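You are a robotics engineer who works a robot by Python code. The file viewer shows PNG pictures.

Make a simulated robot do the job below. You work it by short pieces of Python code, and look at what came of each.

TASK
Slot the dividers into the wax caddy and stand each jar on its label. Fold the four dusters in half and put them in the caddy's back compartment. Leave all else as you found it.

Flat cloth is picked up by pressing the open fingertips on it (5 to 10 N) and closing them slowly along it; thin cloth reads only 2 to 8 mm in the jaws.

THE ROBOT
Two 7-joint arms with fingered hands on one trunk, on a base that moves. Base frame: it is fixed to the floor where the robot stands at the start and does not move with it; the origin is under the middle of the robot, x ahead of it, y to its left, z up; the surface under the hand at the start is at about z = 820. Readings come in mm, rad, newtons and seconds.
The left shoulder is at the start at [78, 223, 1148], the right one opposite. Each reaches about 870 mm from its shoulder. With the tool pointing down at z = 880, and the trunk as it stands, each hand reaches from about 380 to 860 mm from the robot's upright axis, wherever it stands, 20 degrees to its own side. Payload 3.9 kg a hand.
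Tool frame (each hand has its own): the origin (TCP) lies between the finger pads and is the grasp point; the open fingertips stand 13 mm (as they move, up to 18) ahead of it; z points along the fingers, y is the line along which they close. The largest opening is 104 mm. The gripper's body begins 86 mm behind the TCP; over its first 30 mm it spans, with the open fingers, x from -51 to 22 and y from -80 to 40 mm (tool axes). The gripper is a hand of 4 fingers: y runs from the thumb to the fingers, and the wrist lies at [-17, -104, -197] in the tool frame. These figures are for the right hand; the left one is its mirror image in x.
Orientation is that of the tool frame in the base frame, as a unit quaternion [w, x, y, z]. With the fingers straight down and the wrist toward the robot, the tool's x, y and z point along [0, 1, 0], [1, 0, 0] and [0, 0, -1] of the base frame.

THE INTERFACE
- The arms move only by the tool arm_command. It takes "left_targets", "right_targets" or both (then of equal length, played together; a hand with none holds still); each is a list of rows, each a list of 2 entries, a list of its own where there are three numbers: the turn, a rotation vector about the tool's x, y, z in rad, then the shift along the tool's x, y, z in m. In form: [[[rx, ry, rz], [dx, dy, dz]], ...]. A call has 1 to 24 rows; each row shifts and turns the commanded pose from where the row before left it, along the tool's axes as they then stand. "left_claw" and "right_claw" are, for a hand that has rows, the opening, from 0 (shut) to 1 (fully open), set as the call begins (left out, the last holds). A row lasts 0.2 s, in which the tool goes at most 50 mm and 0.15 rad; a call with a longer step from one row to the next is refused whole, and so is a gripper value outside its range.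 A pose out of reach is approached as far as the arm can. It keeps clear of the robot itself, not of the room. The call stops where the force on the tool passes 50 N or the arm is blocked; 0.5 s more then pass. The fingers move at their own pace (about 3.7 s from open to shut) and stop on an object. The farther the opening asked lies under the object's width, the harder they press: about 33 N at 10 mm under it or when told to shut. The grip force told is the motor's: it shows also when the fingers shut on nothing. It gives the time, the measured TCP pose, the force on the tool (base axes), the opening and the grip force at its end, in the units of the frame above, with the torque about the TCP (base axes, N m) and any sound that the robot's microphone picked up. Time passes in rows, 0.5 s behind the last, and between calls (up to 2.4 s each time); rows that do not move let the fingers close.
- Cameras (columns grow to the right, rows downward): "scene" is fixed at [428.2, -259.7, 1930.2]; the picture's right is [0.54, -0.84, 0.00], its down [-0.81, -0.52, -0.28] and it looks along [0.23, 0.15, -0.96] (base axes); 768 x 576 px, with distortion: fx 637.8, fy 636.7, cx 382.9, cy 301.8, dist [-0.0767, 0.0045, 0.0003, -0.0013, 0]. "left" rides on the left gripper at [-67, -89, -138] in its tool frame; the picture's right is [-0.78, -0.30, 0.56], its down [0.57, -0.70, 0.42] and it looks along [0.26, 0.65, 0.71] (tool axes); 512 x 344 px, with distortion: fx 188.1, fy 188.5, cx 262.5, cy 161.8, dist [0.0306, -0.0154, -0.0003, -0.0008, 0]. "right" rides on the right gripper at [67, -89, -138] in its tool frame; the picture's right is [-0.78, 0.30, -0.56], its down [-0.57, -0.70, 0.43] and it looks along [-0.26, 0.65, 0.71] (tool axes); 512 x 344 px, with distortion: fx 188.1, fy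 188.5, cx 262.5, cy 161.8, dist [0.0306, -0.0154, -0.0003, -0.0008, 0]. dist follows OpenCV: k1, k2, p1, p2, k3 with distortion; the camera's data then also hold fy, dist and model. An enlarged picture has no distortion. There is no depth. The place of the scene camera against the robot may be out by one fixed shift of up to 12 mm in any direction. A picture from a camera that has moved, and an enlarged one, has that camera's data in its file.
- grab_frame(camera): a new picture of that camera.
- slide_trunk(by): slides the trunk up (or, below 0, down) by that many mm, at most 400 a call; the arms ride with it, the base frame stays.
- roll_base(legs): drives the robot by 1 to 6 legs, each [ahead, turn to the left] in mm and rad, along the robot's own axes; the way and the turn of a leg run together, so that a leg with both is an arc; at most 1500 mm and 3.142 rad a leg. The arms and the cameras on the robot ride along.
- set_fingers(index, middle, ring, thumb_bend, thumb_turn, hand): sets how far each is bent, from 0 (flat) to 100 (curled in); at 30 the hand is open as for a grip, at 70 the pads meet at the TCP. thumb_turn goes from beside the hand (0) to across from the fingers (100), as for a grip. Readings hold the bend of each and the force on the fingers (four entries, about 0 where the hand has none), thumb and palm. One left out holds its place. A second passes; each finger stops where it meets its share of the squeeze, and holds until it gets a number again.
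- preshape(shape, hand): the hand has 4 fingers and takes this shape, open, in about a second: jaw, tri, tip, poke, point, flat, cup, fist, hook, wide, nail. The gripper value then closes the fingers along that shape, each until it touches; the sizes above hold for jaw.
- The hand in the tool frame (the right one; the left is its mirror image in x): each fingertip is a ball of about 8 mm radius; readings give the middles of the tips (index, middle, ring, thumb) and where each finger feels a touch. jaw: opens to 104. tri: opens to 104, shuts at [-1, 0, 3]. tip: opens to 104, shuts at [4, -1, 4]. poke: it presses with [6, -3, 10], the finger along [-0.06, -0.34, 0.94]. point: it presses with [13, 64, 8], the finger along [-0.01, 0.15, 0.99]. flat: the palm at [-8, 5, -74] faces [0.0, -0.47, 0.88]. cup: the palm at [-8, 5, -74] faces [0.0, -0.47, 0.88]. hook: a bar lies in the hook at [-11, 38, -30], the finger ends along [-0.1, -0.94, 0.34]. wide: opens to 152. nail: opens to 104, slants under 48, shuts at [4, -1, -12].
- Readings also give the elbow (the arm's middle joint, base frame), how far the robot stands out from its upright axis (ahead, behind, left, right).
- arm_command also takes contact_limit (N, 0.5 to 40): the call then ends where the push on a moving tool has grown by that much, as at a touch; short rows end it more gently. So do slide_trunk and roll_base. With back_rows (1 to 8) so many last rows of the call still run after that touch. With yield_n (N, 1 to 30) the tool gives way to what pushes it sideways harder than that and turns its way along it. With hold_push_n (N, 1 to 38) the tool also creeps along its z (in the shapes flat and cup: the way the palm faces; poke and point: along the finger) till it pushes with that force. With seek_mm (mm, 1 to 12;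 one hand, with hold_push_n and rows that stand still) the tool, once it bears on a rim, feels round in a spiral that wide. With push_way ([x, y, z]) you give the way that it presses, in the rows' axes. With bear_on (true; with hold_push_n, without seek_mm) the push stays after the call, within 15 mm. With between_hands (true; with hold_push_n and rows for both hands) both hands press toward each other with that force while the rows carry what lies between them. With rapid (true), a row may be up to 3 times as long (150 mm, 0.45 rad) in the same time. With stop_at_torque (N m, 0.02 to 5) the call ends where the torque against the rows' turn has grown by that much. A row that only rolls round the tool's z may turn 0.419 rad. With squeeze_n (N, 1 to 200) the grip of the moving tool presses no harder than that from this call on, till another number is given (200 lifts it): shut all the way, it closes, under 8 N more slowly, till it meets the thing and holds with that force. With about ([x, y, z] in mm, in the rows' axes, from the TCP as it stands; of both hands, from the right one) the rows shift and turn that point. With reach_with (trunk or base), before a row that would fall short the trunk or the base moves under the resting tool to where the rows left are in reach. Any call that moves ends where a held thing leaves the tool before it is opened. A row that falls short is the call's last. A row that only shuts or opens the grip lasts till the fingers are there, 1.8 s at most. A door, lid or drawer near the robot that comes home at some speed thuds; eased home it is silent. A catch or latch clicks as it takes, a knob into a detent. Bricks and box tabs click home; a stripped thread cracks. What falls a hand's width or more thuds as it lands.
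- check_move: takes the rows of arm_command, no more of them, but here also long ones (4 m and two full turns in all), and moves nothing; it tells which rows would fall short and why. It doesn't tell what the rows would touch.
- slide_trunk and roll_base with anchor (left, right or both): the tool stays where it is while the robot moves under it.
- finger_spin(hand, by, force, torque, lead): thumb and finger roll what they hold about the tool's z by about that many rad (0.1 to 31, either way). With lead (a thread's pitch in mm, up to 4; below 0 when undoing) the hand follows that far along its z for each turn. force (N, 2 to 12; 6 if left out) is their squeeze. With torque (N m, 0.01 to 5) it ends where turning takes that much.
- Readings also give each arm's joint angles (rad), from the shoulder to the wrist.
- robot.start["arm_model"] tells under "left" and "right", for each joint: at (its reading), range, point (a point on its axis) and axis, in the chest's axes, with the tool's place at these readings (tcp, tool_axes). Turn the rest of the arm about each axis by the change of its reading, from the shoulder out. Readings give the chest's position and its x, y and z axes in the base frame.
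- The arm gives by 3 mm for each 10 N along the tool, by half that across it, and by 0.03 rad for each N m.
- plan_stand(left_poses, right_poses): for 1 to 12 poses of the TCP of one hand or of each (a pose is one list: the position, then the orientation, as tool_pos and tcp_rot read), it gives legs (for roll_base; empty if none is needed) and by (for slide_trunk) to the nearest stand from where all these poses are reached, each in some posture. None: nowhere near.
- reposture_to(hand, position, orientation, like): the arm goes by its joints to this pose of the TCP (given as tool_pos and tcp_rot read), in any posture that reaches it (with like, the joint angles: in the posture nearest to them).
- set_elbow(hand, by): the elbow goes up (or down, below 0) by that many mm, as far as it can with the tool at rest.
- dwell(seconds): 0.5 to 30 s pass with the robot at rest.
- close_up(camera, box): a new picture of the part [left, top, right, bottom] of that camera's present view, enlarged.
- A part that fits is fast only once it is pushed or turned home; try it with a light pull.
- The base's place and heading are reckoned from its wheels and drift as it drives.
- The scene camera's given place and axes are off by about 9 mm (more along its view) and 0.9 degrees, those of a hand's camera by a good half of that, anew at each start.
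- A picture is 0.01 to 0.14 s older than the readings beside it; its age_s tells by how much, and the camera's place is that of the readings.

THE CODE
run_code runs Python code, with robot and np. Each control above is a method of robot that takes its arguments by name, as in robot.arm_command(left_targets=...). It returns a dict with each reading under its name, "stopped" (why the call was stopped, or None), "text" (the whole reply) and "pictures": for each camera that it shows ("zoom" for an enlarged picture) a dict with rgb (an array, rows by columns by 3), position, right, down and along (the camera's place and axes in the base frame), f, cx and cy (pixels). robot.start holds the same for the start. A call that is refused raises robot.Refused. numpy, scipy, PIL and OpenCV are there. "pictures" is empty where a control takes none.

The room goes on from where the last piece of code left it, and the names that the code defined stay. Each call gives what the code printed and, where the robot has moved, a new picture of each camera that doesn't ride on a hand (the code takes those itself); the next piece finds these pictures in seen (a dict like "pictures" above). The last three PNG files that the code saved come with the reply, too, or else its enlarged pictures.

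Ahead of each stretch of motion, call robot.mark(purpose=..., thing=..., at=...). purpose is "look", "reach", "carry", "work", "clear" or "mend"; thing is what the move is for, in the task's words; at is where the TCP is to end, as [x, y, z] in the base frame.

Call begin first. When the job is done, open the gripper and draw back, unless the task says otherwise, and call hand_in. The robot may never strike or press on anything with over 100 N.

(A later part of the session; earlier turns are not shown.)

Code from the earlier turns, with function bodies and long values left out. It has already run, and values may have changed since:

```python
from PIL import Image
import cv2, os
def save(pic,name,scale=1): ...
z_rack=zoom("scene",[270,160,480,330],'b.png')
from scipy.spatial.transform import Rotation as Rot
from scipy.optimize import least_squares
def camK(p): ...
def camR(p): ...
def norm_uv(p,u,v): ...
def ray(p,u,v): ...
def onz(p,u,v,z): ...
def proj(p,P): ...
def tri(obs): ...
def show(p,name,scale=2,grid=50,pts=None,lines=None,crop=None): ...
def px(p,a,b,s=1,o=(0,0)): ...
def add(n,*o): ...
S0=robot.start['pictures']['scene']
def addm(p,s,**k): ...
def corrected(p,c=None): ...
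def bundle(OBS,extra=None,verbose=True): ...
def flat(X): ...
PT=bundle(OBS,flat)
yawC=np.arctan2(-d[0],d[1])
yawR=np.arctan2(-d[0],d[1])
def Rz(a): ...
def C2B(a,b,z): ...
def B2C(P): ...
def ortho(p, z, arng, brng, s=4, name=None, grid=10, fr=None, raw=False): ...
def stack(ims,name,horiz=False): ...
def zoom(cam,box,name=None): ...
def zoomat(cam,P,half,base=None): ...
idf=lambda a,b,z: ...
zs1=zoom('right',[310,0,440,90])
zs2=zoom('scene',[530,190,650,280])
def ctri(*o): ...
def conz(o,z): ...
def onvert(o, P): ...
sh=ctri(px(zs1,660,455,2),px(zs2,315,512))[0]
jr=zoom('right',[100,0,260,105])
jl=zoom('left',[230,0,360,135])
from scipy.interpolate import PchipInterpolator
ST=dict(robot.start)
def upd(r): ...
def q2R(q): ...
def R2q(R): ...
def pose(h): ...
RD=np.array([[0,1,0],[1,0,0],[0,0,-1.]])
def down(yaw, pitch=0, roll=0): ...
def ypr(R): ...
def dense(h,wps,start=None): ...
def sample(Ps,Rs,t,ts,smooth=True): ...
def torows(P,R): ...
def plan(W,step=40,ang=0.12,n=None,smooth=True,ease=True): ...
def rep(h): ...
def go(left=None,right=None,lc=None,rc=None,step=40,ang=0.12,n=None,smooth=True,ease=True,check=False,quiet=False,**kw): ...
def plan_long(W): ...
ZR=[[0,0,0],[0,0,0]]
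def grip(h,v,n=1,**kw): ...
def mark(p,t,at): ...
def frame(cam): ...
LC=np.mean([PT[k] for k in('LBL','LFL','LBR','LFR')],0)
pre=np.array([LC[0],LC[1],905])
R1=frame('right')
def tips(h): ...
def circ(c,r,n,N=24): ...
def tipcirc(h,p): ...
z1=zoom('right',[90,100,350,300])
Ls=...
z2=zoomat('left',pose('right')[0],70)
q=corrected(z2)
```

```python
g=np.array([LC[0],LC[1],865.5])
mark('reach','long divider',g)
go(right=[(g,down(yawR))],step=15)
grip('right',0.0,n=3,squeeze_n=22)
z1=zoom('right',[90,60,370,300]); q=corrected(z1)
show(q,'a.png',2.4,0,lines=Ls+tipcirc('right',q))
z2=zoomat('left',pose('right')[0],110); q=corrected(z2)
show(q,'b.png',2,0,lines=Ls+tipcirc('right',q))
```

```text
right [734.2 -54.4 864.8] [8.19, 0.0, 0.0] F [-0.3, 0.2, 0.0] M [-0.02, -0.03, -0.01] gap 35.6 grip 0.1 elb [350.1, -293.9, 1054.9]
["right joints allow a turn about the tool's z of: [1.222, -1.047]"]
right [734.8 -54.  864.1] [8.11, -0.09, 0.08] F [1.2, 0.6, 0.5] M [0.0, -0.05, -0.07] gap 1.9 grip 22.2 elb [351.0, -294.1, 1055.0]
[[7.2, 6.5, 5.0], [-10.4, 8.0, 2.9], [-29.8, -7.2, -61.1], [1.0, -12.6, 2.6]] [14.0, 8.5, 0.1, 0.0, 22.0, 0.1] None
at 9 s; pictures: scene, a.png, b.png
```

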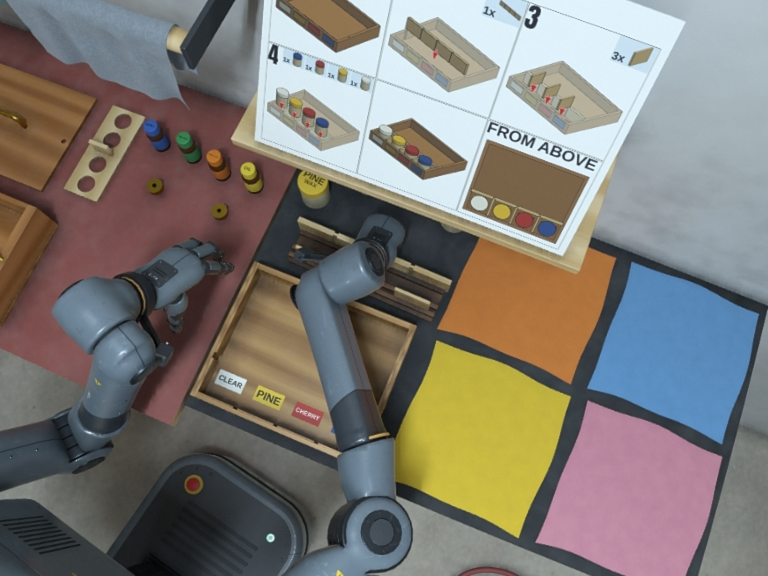

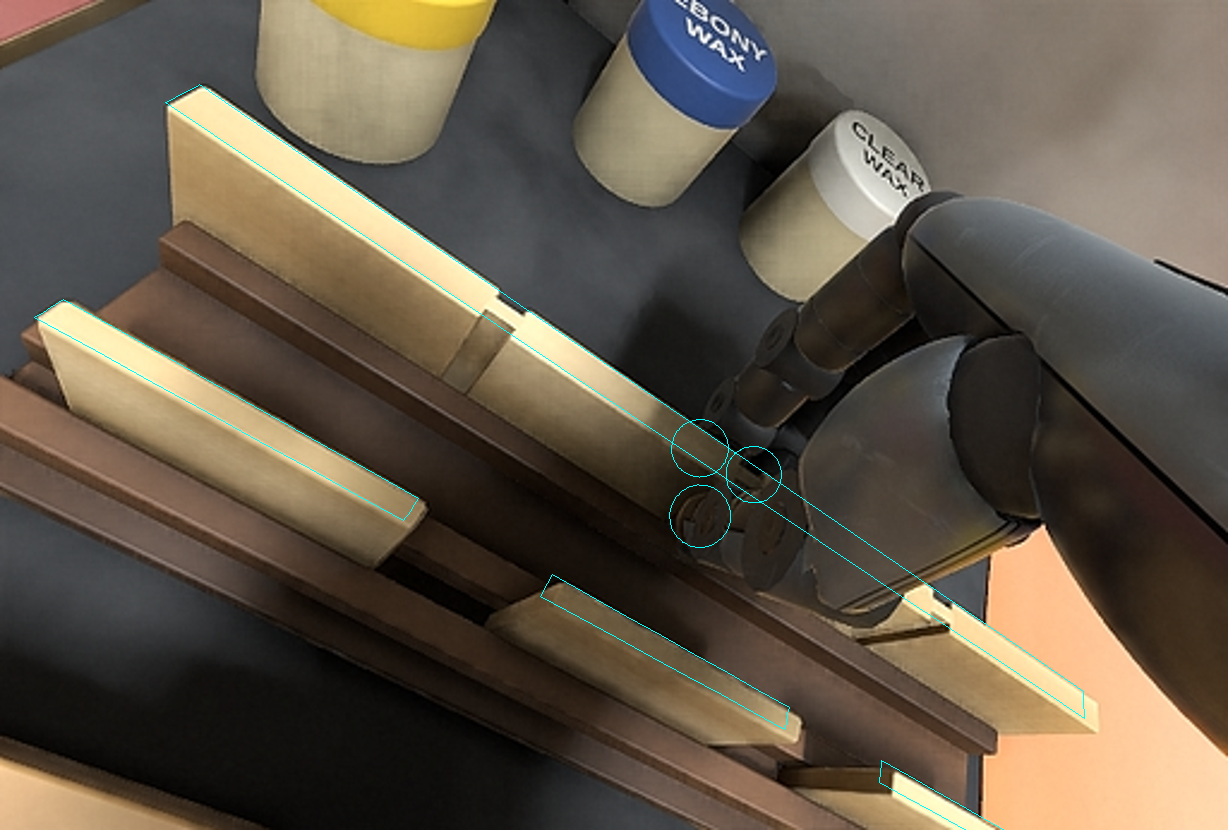

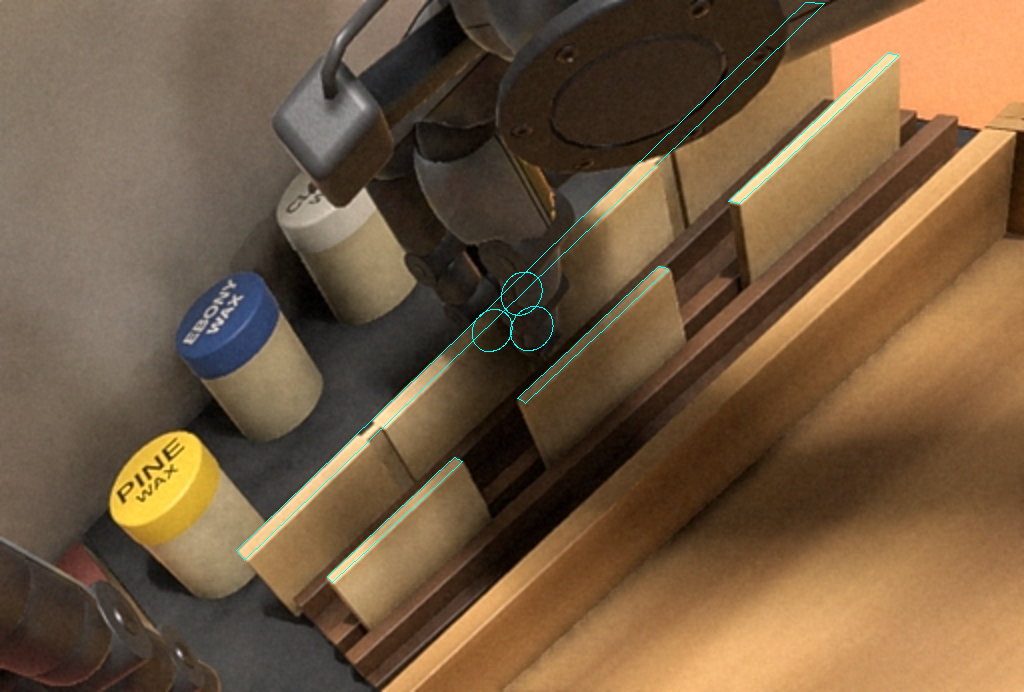

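```python
P0,R0_=pose('right'); Lrel=R0_.T@(LC-P0); print(Lrel)
slot=C2B(-176.3,0,872+45)
Rt=down(yawC-(yawR-np.radians(8.11)))
tgt=slot-Rt@Lrel; print(tgt)
W=[(P0+[0,0,30],),(P0+[-8,-1,62],),((P0+tgt)/2+[0,0,42],),(tgt+[10,0,12],Rt),(tgt,Rt)]
go(right=W,check=True)
```

```text
[ 0.6 -1.2 -7.8]
[460.4 -69.6 909.2]
11 rows: every row is in reach
right fingertips at the last pose, as now bent (base frame): [[466.0, -63.0, 905.0], [470.0, -80.0, 907.0], [458.0, -102.0, 971.0], [448.0, -72.0, 908.0]]
at 9 s; pictures: scene
```

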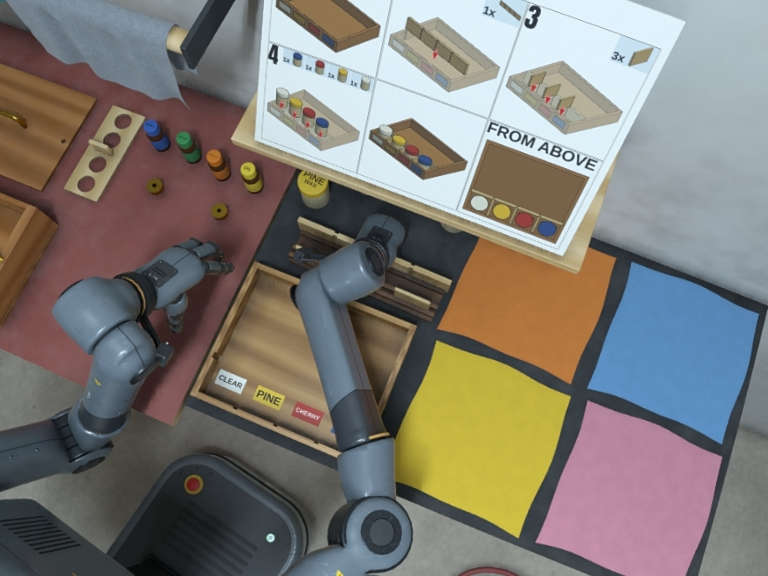

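```python
mark('carry','long divider',tgt)
W=[(P0+[0,0,30],),(P0+[-6,-1,60],),((P0+tgt)/2+[0,0,42],),(tgt+[10,0,12],Rt),(tgt,Rt)]
go(right=W,step=28)
print(ST['right_fingertips'],ST['right_finger forces'],ST['right_joint angles'])
R1=frame('right');L1=frame('left'); show(R1,'a.png',2,0);show(L1,'b.png',2,0)
```

```text
right [460.1 -71.5 909.4] [9.82, 0.16, 0.01] F [0.2, 0.0, -0.9] M [0.0, 0.02, 0.02] gap 0.9 grip 21.6 elb [250.9, -431.9, 1040.9]
["right joints allow a turn about the tool's z of: [0.873, -3.84]"]
[[6.4, 5.9, 4.7], [-11.3, 8.4, 4.3], [-29.9, -4.3, -65.3], [-0.4, -13.3, 2.8]] [11.9, 9.2, 0.0, 0.0, 23.2, 0.1] [0.721, 1.007, -1.0, 2.459, 0.527, -1.511, 1.283]
at 12 s; pictures: scene, a.png, b.png
```

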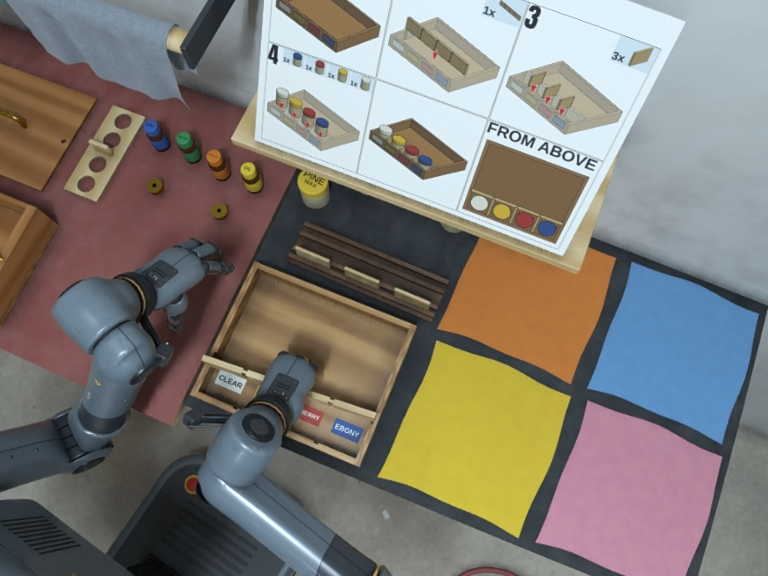

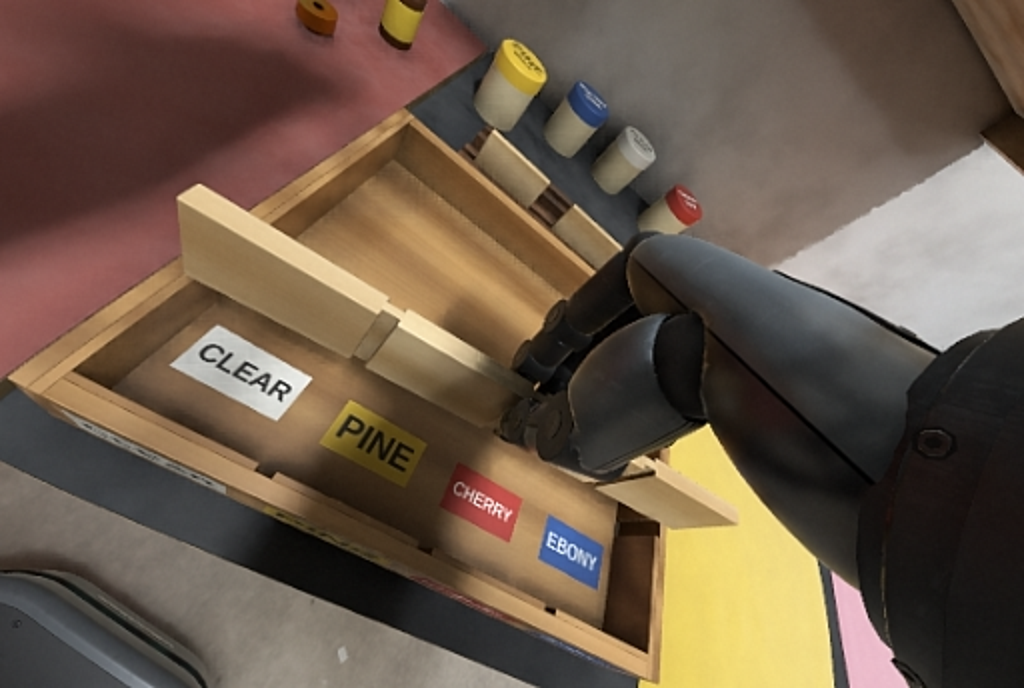

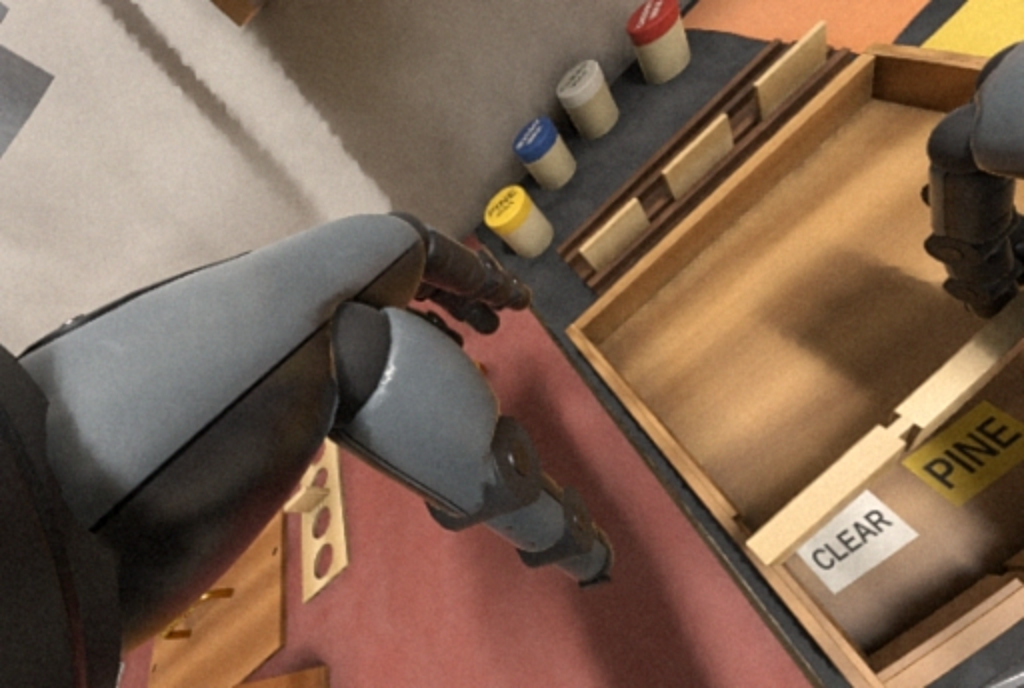

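```python
def tile(ps,name,cols=2,size=None):
    ims=[Image.fromarray(np.asarray(p['rgb']).astype(np.uint8)) for p in ps]
    w=max(i.width for i in ims);h=max(i.height for i in ims)
    o=Image.new('RGB',(w*cols,h*int(np.ceil(len(ims)/cols))))
    for k,i in enumerate(ims): o.paste(i,((k%cols)*w,(k//cols)*h))
    o.save(name)
eL=C2B(-180,135,895); eR=C2B(-172,-135,895)
sL=zoomat('scene',eL,45); sR=zoomat('scene',eR,45)
rL=zoom('right',[60,80,165,160]); rR=zoom('right',[285,215,385,285]); lL=zoom('left',[350,215,450,295])
tile([sL,sR],'a.png'); 
stack([Image.fromarray(p['rgb']).resize((1024,692),Image.BICUBIC) for p in (rL,rR)],'b.png')
show(lL,'c.png',2,0)
```

```text
at 12 s; pictures: a.png, b.png, c.png
```

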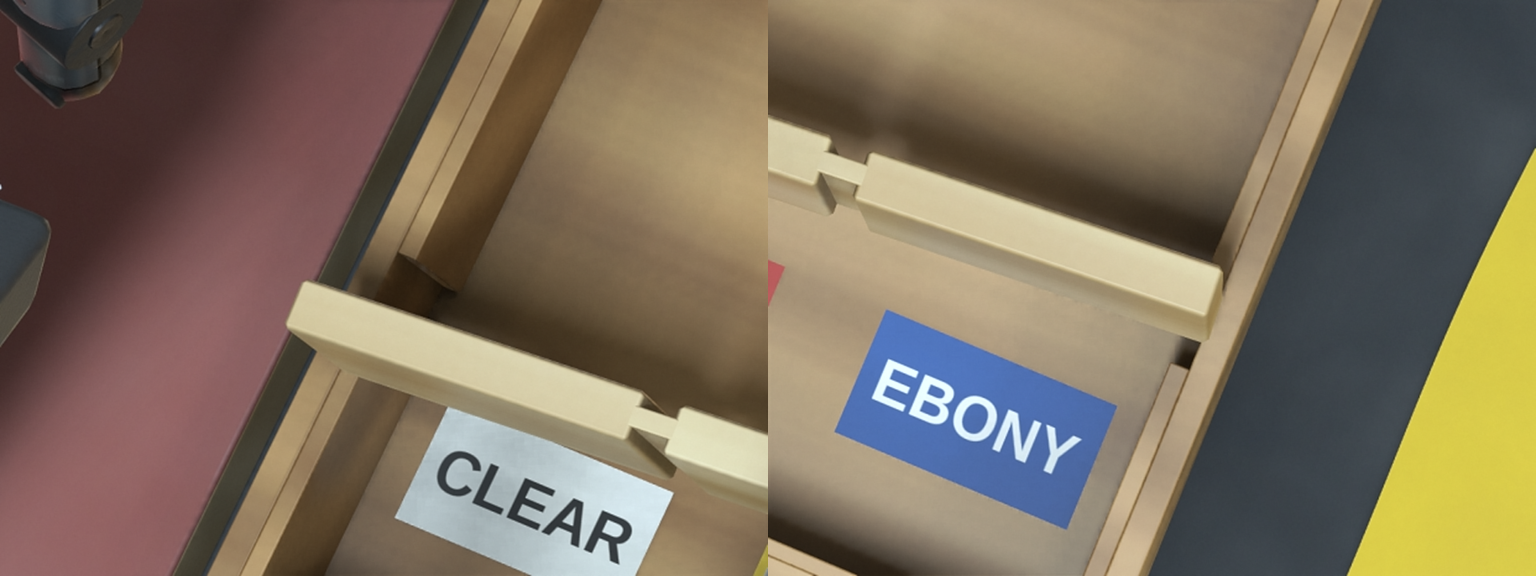

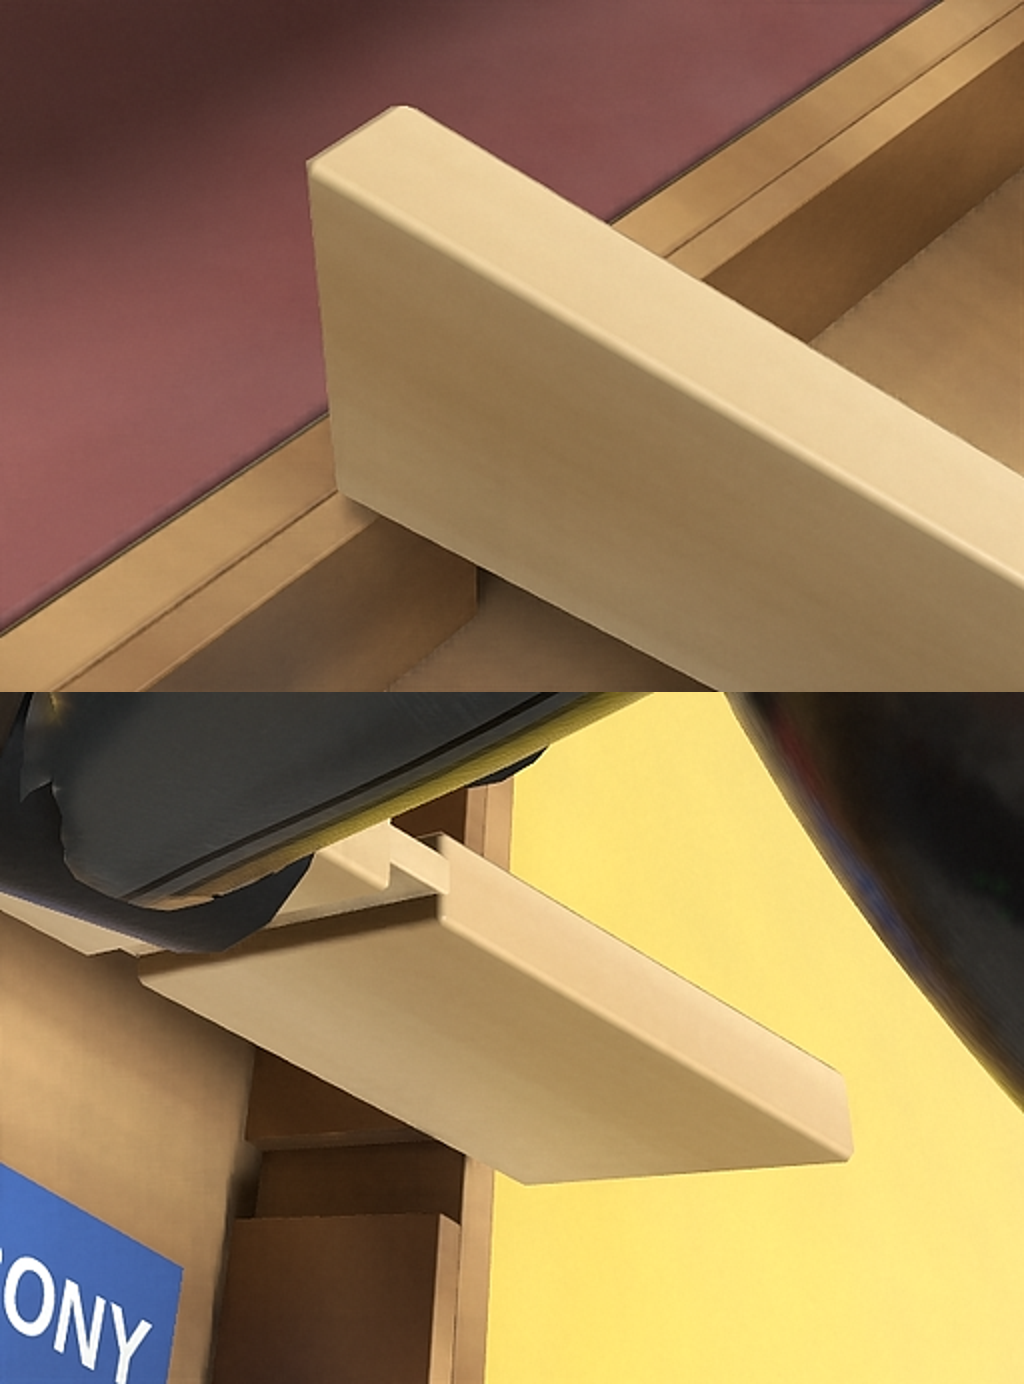

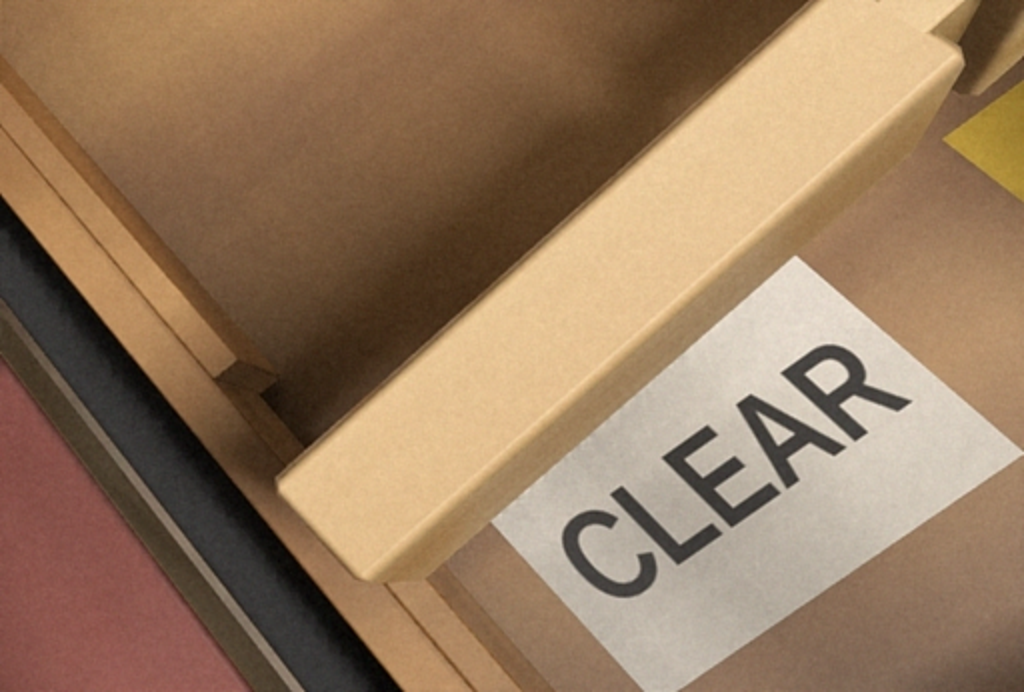

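```python
from scipy.ndimage import map_coordinates, gaussian_filter
def pproj(p,P):
    Q=(np.atleast_2d(P)-p['position'])@np.array([p['right'],p['down'],p['along']]).T
    x=Q[:,0]/Q[:,2];y=Q[:,1]/Q[:,2]
    if 'dist' in p:
        k1,k2,p1,p2,k3=p['dist'];r2=x*x+y*y;g=1+k1*r2+k2*r2**2
        x,y=x*g+2*p1*x*y+p2*(r2+2*x*x),y*g+p1*(r2+2*y*y)+2*p2*x*y
    return np.c_[x*p['f']+p['cx'],y*p.get('fy',p['f'])+p['cy']]
def edge_meas(p,A,T,w):
    # A: points, T: unit tangents (3D) -> measured pixel, normal, ok
    img=p.get('_g')
    if img is None: img=p['_g']=gaussian_filter(np.asarray(p['rgb'],float),(0.8,0.8,0))
    u=pproj(p,A);t=pproj(p,A+T*0.5)-u;t/=np.linalg.norm(t,axis=1)[:,None];nn=np.c_[-t[:,1],t[:,0]]
    s=np.arange(-w-1,w+1.01,0.25);H,W=img.shape[:2]
    prof=0
    for k in(-2,-1,0,1,2):
        xy=u[:,None]+s[None,:,None]*nn[:,None]+k*t[:,None]
        prof=prof+np.stack([map_coordinates(img[...,c],[xy[...,1],xy[...,0]],order=1,mode='nearest') for c in range(3)],-1)/5
    g=np.linalg.norm(prof[:,4:]-prof[:,:-4],axis=2);s2=s[2:-2]
    i=np.argmax(g*np.exp(-0.5*(s2/w)**2),1);gm=g[np.arange(len(i)),i]
    ok=(gm>4)&(i>1)&(i<len(s2)-2)&(u[:,0]>4)&(u[:,0]<W-5)&(u[:,1]>4)&(u[:,1]<H-5)
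    return u+s2[i][:,None]*nn,nn,ok
def segpts(segs,d=3):
    A=[];T=[]
    for a,b in segs:
        a=np.array(a,float);b=np.array(b,float);L=np.linalg.norm(b-a)
        for s in np.linspace(0.12,0.88,max(2,int(L/d))) if L<20 else np.linspace(2/L,1-2/L,int(L/d)): A.append(a+s*(b-a));T.append((b-a)/L)
    return np.array(A),np.array(T)
def poly(P): return [(P[i],P[(i+1)%len(P)]) for i in range(len(P))]
LABB=dict(CL=108.5,PI=36.0,CH=-36.6,EB=-109.1)
lab_segs=sum([poly([PT[n+str(i)] for i in range(4)]) for n in LABB],[])
rim=[PT['cBL'],PT['cBR'],C2B(-251.7,-152.2,864.3),C2B(-252.2,152.2,864.3)]
rim_in=[C2B(-10,142.2,864.3),C2B(-10,-142.5,864.3),C2B(-241.6,-142.5,864.3),C2B(-242,142.2,864.3)]
def pnp(ps,segs,ws=(10,6,3,2),prior=(3,.01)):
    # common extra correction (world frame, about the camera) for pictures taken from one place
    A,T=segpts(segs);qs=[corrected(p) for p in ps];x=np.zeros(6)
    def app(q,x):
        q2=dict(q);R=Rot.from_rotvec(x[3:]).as_matrix();q2['position']=q['position']+x[:3]
        for k in('right','down','along'): q2[k]=R@q[k]
        return q2
    for w in ws:
        M=[edge_meas(app(q,x),A,T,w) for q in qs]
        def f(x): return np.concatenate([((pproj(app(q,x),A[ok])-m[ok])*nn[ok]).sum(1) for q,(m,nn,ok) in zip(qs,M)]+[x[:3]/prior[0],x[3:]/prior[1]])
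        s=least_squares(f,x,loss='cauchy',f_scale=max(.5,w/5),x_scale=[1,1,1,.005,.005,.005]);x=s.x
    r=f(x)[:-6];print('pnp',x[:3],np.degrees(x[3:]).round(2),'n',len(r),'med',np.median(abs(r)).round(2))
    return lambda p:app(corrected(p),x)
rA=zoom('right',[0,40,230,260]); rB=zoom('right',[150,190,380,344])
fixR=pnp([rA,rB],lab_segs+[(rim[3],rim[0]),(rim[0],rim[1]),(rim[1],rim[2]),(rim_in[2],rim_in[3])])
fixS=corrected;fixL=corrected
hl,ht,HH=145.25,4.5,45
def fitpose(obs,x0,verbose=True):
    def f(x):
        R=Rot.from_rotvec(x[3:]).as_matrix();r=[]
        for q,u,v,m in obs:
            X=x[:3]+R@np.array(m,float);sc=np.linalg.norm(X-q['position'])/q['f']
            r+=list((pproj(q,X)[0]-[u,v])*sc)
        return np.array(r)
    s=least_squares(f,x0,loss='soft_l1',f_scale=.5,x_scale=[1,1,1,.01,.01,.01])
    if verbose: print('res mm',np.linalg.norm(f(s.x).reshape(-1,2),axis=1))
    return s.x
def O(fix,p,a,b,m,s=1): _,u,v=px(p,a,b,s); return (fix(p),u,v,m)
obs=[O(fixS,sL,304,280,(ht,hl,0)),O(fixS,sL,286,327,(-ht,hl,0)),O(fixS,sL,644,391,(ht,76.2,0)),O(fixS,sL,626,440,(-ht,76.2,0)),O(fixS,sL,682,406,(ht,68.8,0)),O(fixS,sL,665,453,(-ht,68.8,0)),O(fixS,sL,675,478,(-ht,76.2,-HH)),
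O(fixS,sR,455,268,(ht,-hl,0)),O(fixS,sR,440,314,(-ht,-hl,0)),O(fixS,sR,440,340,(-ht,-hl,-HH)),O(fixS,sR,63,138,(ht,-68.8,0)),O(fixS,sR,103,152,(ht,-76.2,0)),O(fixS,sR,87,199,(-ht,-76.2,0)),
O(fixR,rL,408,103,(ht,hl,0),2),O(fixR,rL,306,163,(-ht,hl,0),2),O(fixR,rL,337,491,(-ht,hl,-HH),2),
O(fixR,rR,846,385,(ht,-hl,0),2),O(fixR,rR,853,468,(-ht,-hl,0),2),O(fixR,rR,524,494,(-ht,-hl,-HH),2),O(fixR,rR,438,227,(-ht,-76.2,0),2),O(fixR,rR,138,285,(-ht,-76.2,-HH),2),
O(fixL,lL,275,484,(ht,hl,0),2),O(fixL,lL,365,583,(-ht,hl,0),2)]
xL=fitpose(obs,np.r_[slot,0,0,yawC])
def report(x,ends):
    R=Rot.from_rotvec(x[3:]).as_matrix()
    print('centre',B2C(x[:3]),'yaw,pitch,roll',Rot.from_matrix(Rz(yawC).T@R).as_euler('ZYX',degrees=True).round(2))
    for e in ends: print(e,B2C(x[:3]+R@np.array(e,float)))
endsL=[(0,hl,-HH),(0,-hl,-HH),(0,hl,0),(0,-hl,0)]
report(xL,endsL)
```

```text
pnp [-1.   1.  -1.1] [0.1 0.2 0.3] n 552 med 0.23
res mm [0.4 0.2 1.  0.4 0.4 0.  0.5 0.3 0.4 0.2 0.4 0.1 0.2 1.1 0.4 0.3 0.1 0.5 0.7 0.3 0.7 0.3 1. ]
centre [-180.8   -3.   918.6] yaw,pitch,roll [4.2 1.3 0.3]
(0, 145.25, -45) [-192.3  142.   874.2]
(0, -145.25, -45) [-171.3 -147.7  872.9]
(0, 145.25, 0) [-191.3  141.9  919.2]
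(0, -145.25, 0) [-170.3 -147.9  917.9]
at 12 s; pictures: 050_zoom.png, 051_zoom.png
```

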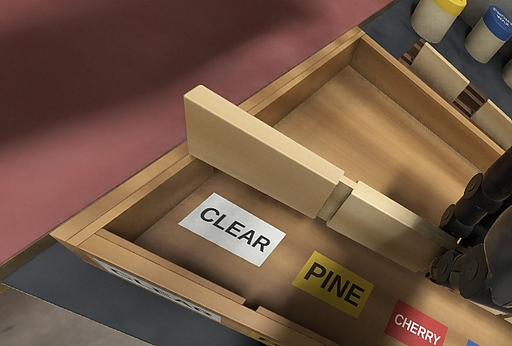

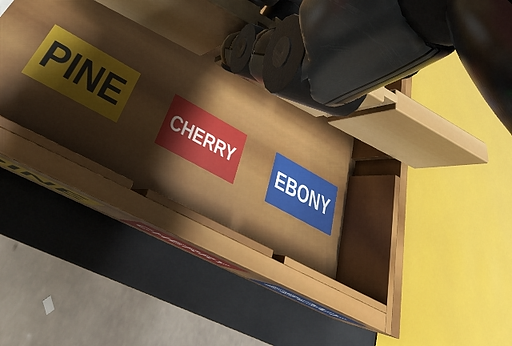

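```python
def objT(x): return x[:3],Rot.from_rotvec(x[3:]).as_matrix()
def hand_for(h,x,Pd,Rd):
    P,R=pose(h);Po,Ro=objT(x);dR=Rd@Ro.T
    return Pd+dR@(P-Po),dR@R
def carry_est(h,x,old):
    P,R=pose(h);Po,Ro=objT(x);dR=R@old[1].T
    return np.r_[P+dR@(Po-old[0]),Rot.from_matrix(dR@Ro).as_rotvec()]
def track(qs_segs,x,ws=(12,6,3,2)):
    D=[(q,*segpts(sg,1.5)) for q,sg in qs_segs];x0=x.copy()
    for w in ws:
        Po,Ro=objT(x);M=[edge_meas(q,Po+A@Ro.T,T@Ro.T,w) for q,A,T in D]
        def f(x):
            Po,Ro=objT(x)
            return np.concatenate([((pproj(q,Po+A[ok]@Ro.T)-m[ok])*nn[ok]).sum(1) for (q,A,T),(m,nn,ok) in zip(D,M)]+[(x-x0)/[3,3,3,.03,.03,.03]])
        x=least_squares(f,x,loss='cauchy',f_scale=max(.7,w/4),x_scale=[1,1,1,.01,.01,.01]).x
    r=f(x)[:-6];print('track n',len(r),'med',np.median(abs(r)).round(2));return x
def boxlines(x,t,l,H):
    Po,Ro=objT(x);c=lambda i,j,k:Po+Ro@np.array([i*t,j*l,-k*H])
    return [[c(1,1,0),c(-1,1,0),c(-1,-1,0),c(1,-1,0),c(1,1,0)],[c(1,1,1),c(-1,1,1),c(-1,-1,1),c(1,-1,1),c(1,1,1)]]+[[c(i,j,0),c(i,j,1)] for i in(1,-1) for j in(1,-1)]
def overlay(q,lines,scale=1):
    show(q,'_t.png',scale,0,lines=lines);im=Image.open('_t.png').copy();os.remove('_t.png');return im
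old=pose('right')
Pd,Rd=hand_for('right',xL,C2B(-176.25,-0.1,867.5+45),Rz(yawC+0.0017))
mark('carry','long divider',Pd)
go(right=[(Pd,Rd)],n=3); print(Pd,ypr(Rd))
xL=carry_est('right',xL,old)
def lookL():
    global sL,sR,rL,rR,lL,rA,rB,fixR
    sL=zoomat('scene',eL,45); sR=zoomat('scene',eR,45)
    rL=zoom('right',[65,75,170,160]); rR=zoom('right',[285,215,385,295]); lL=zoom('left',[350,215,450,295])
    rA=zoom('right',[0,40,230,260]); rB=zoom('right',[150,190,380,344])
    fixR=pnp([rA,rB],lab_segs+[(rim[3],rim[0]),(rim[0],rim[1]),(rim[1],rim[2]),(rim_in[2],rim_in[3])])
def endsegs(s,bottom=True,back=True,vert=True):
    y0,y1=s*77,s*hl;S=[((-ht,y0,0),(-ht,y1,0)),((-ht,y1,0),(ht,y1,0))]
    if back:S.append(((ht,y0,0),(ht,y1,0)))
    if bottom:S.append(((-ht,y0,-HH),(-ht,y1,-HH)))
    if vert:S.append(((-ht,y1,0),(-ht,y1,-HH)))
    return S
def fitL(x):
    x=track([(fixS(sL),endsegs(1)),(fixS(sR),endsegs(-1)),(fixR(rL),endsegs(1)),(fixR(rR),endsegs(-1)),(fixL(lL),endsegs(1,vert=False))],x)
    report(x,endsL);B=boxlines(x,ht,hl,HH)
    G=[[C2B(-171,s*142.3,864.3),C2B(-171,s*146.3,864.3),C2B(-182,s*146.3,864.3),C2B(-182,s*142.3,864.3)] for s in(1,-1)]
    stack([overlay(fixS(sL),B+G),overlay(fixS(sR),B+G)],'a.png',True)
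    stack([overlay(fixR(rL),B+G,1.5),overlay(fixR(rR),B+G,1.5)],'b.png',True)
    show(fixL(lL),'c.png',2,0,lines=B+G)
    return x
lookL(); xL=fitL(xL)
```

```text
right [464.  -67.3 904.1] [5.84, -1.21, -0.14] F [-0.1, -0.1, -0.9] M [0.01, -0.03, 0.01] gap 0.9 grip 22.1 elb [256.1, -422.9, 1032.8]
["right joints allow a turn about the tool's z of: [0.873, -3.84]"]
[464.4 -68.2 903.5] [5.77, -1.11, -0.16]
pnp [-0.7  1.  -1.1] [0.1 0.3 0.3] n 544 med 0.21
track n 749 med 0.49
centre [-176.8    0.1  913.5] yaw,pitch,roll [0.3 0.5 0.4]
(0, 145.25, -45) [-178.   145.7  869.5]
(0, -145.25, -45) [-176.4 -144.8  867.5]
(0, 145.25, 0) [-177.6  145.4  914.4]
(0, -145.25, 0) [-176.  -145.1  912.5]
at 13 s; pictures: scene, a.png, b.png, c.png
```

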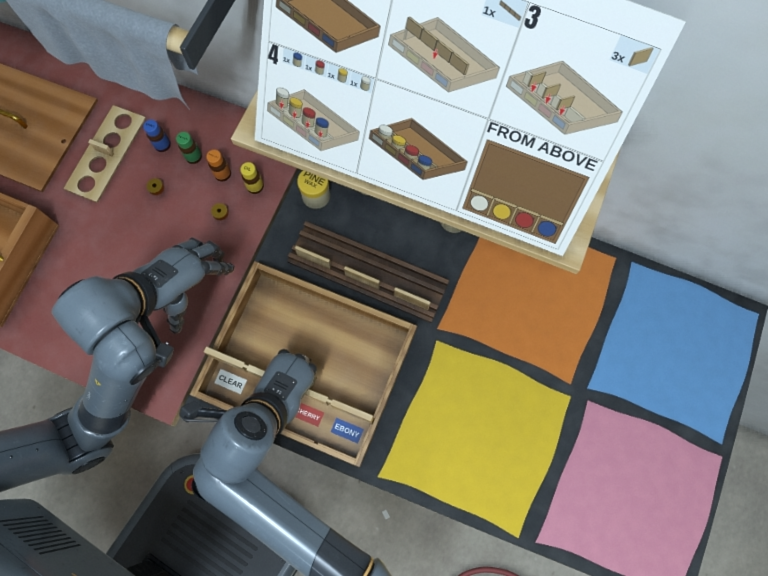

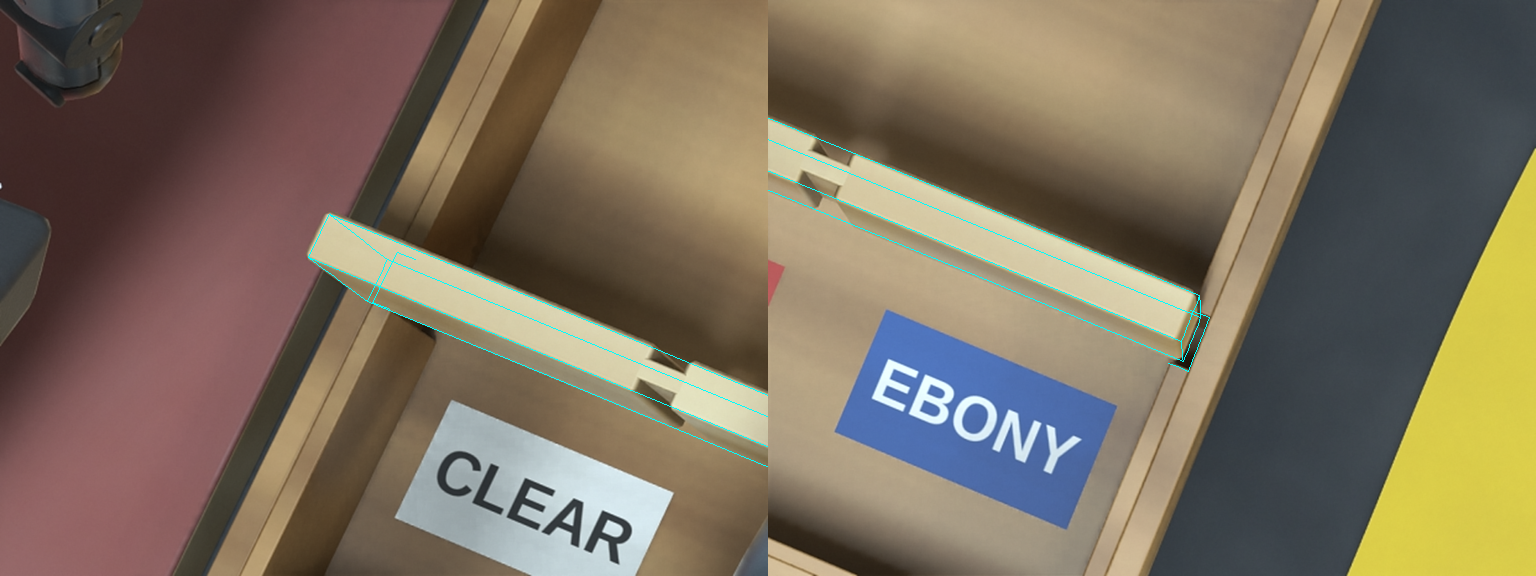

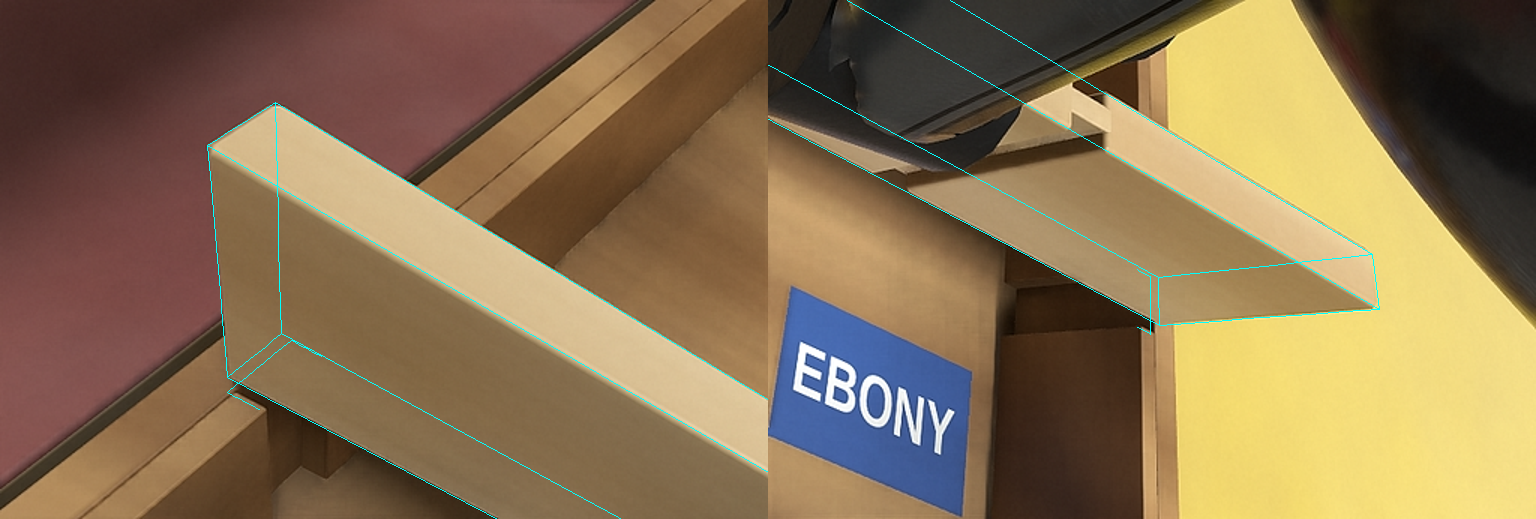

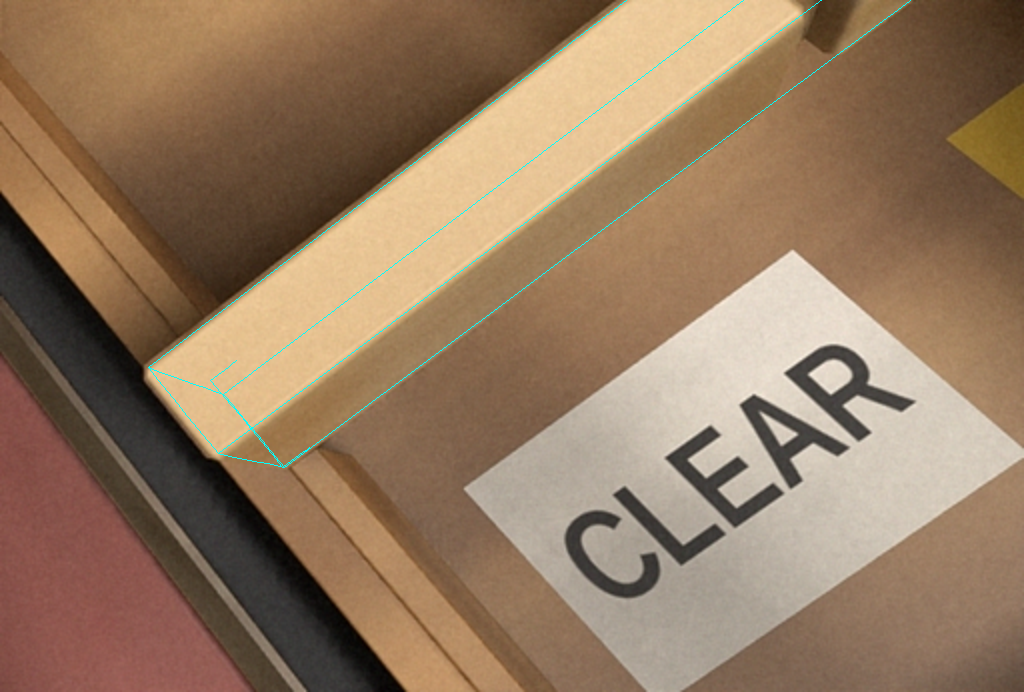

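```python
old=pose('right');P,R=old
dR=Rz(np.radians(-0.2)); P1=P+Rz(yawC)@np.array([1.0,-0.5,0]); R1_=dR@R
mark('work','long divider',P1-[0,0,39])
r=go(right=[(P1-[0,0,1.5],R1_),(P1-[0,0,12],R1_)],step=2,smooth=False,ease=False,contact_limit=3)
xL=carry_est('right',xL,old)
lookL(); xL=fitL(xL)
```

```text
right [465.2 -68.5 891.7] [6.0, -1.21, -0.14] F [-0.5, 0.0, -0.6] M [-0.01, 0.0, 0.0] gap 0.9 grip 22.2 elb [252.1, -424.1, 1028.1]
["right joints allow a turn about the tool's z of: [1.222, -4.014]"]
pnp [-0.9  1.2 -1.2] [0.1 0.3 0.3] n 545 med 0.23
track n 722 med 0.46
centre [-175.9   -1.   900.7] yaw,pitch,roll [0.2 0.5 0.3]
(0, 145.25, -45) [-176.8  144.5  856.6]
(0, -145.25, -45) [-175.9 -146.   854.9]
(0, 145.25, 0) [-176.3  144.2  901.6]
(0, -145.25, 0) [-175.5 -146.3  899.9]
at 15 s; pictures: scene, a.png, b.png, c.png
```

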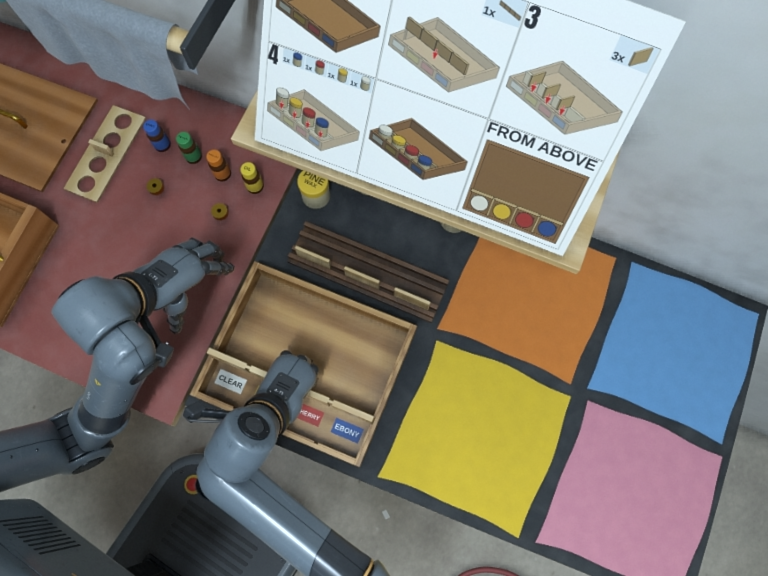

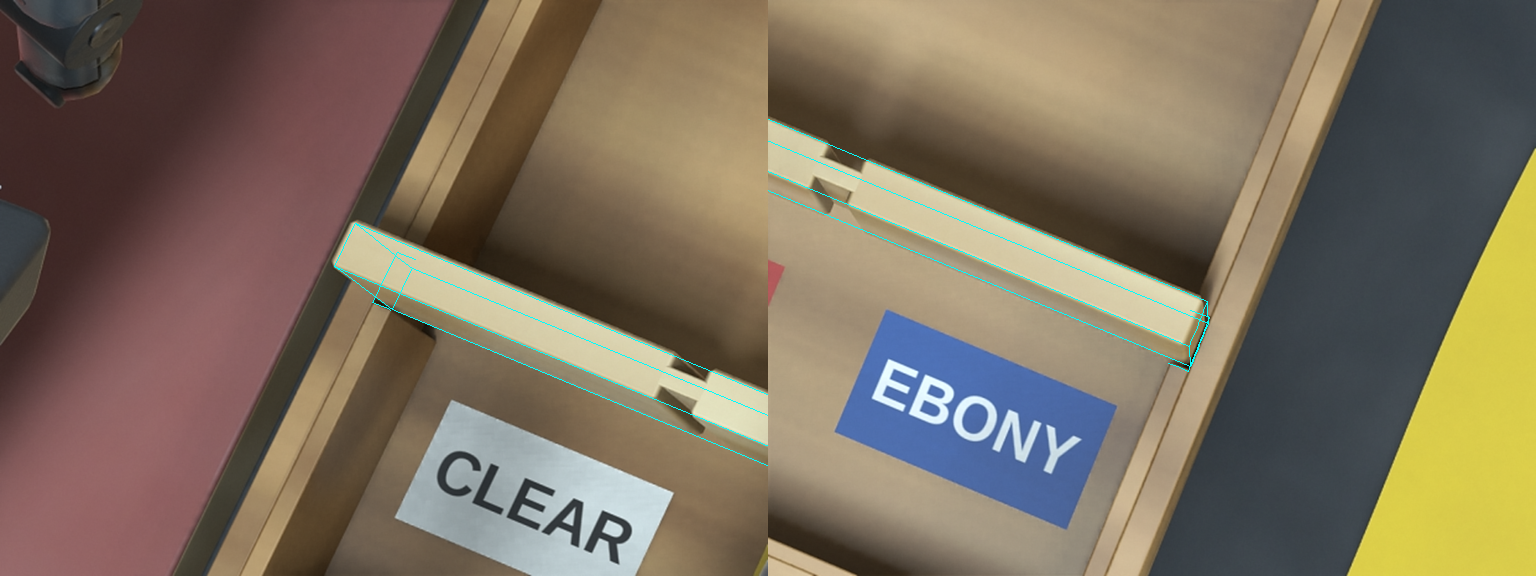

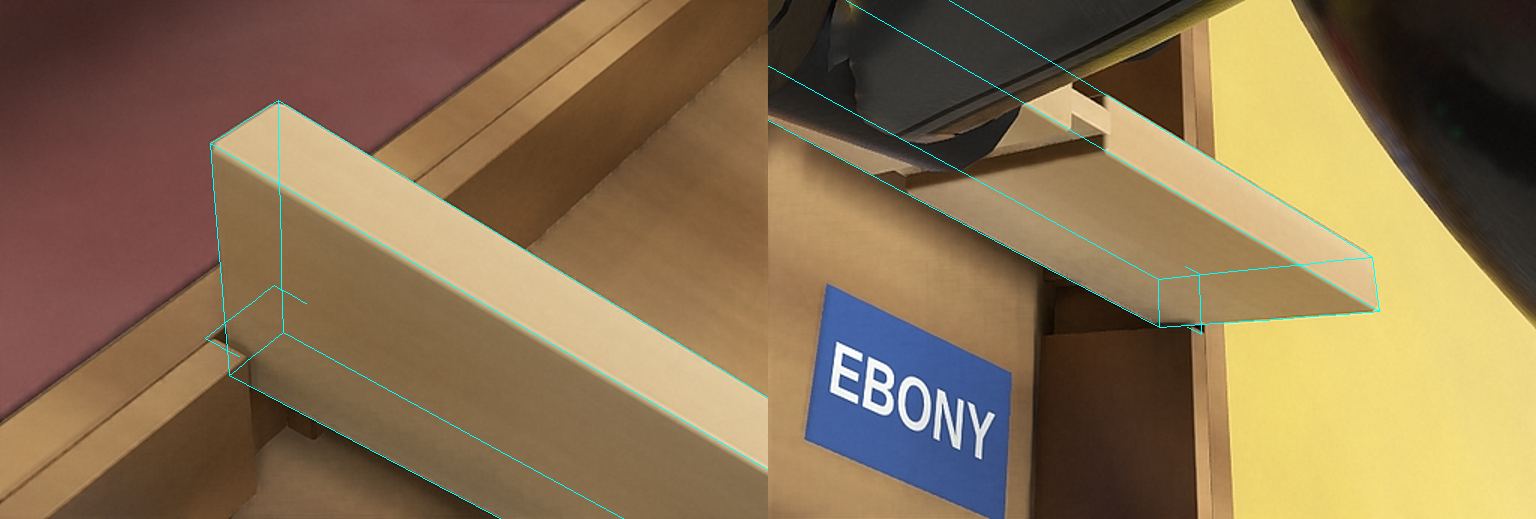

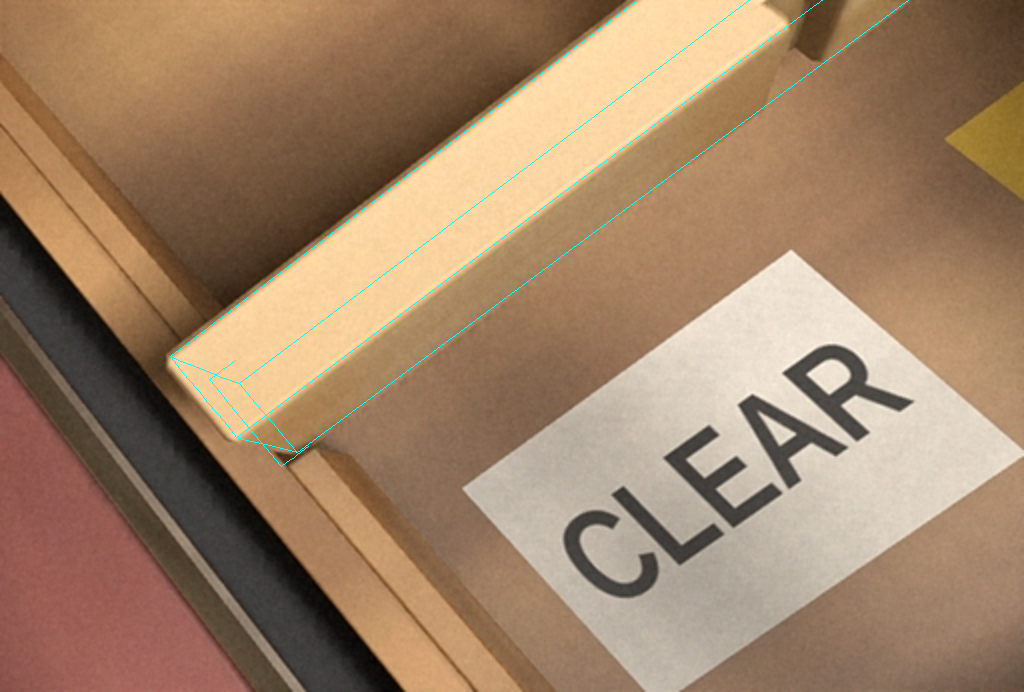

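```python
old=pose('right');P,R=old
P1=P+Rz(yawC)@np.array([-0.2,0.6,0])
r=go(right=[(P1-[0,0,8],R),(P1-[0,0,31],R)],step=3.5,smooth=False,ease=False,contact_limit=6)
xL=carry_est('right',xL,old)
lookL(); xL=fitL(xL)
```

```text
STOPPED stopped in row 9 (right hand): the force on the tool changed by as much as was asked; the commanded pose now lies on the row's line, as far along as the tool got
right [465.  -68.2 864. ] [6.0, -1.21, -0.14] F [0.0, -1.0, 1.4] M [0.0, -0.02, 0.02] gap 1.2 grip 21.6 elb [245.1, -422.8, 1017.9]
["right joints allow a turn about the tool's z of: [1.396, -4.363]", "stopped in row 9 (right hand): the force on the tool changed by as much as was asked; the commanded pose now lies on the row's line, as far along as the tool got"]
pnp [-2.2  6.6 -1.9] [-1.6 -0.1  0. ] n 503 med 0.26
track n 695 med 0.27
centre [-176.6   -0.1  874.5] yaw,pitch,roll [ 0.1  0.5 -1.3]
(0, 145.25, -45) [-177.3  144.1  826.4]
(0, -145.25, -45) [-176.8 -146.3  832.7]
(0, 145.25, 0) [-176.9  145.1  871.4]
(0, -145.25, 0) [-176.3 -145.3  877.7]
at 18 s; pictures: scene, a.png, b.png, c.png
```

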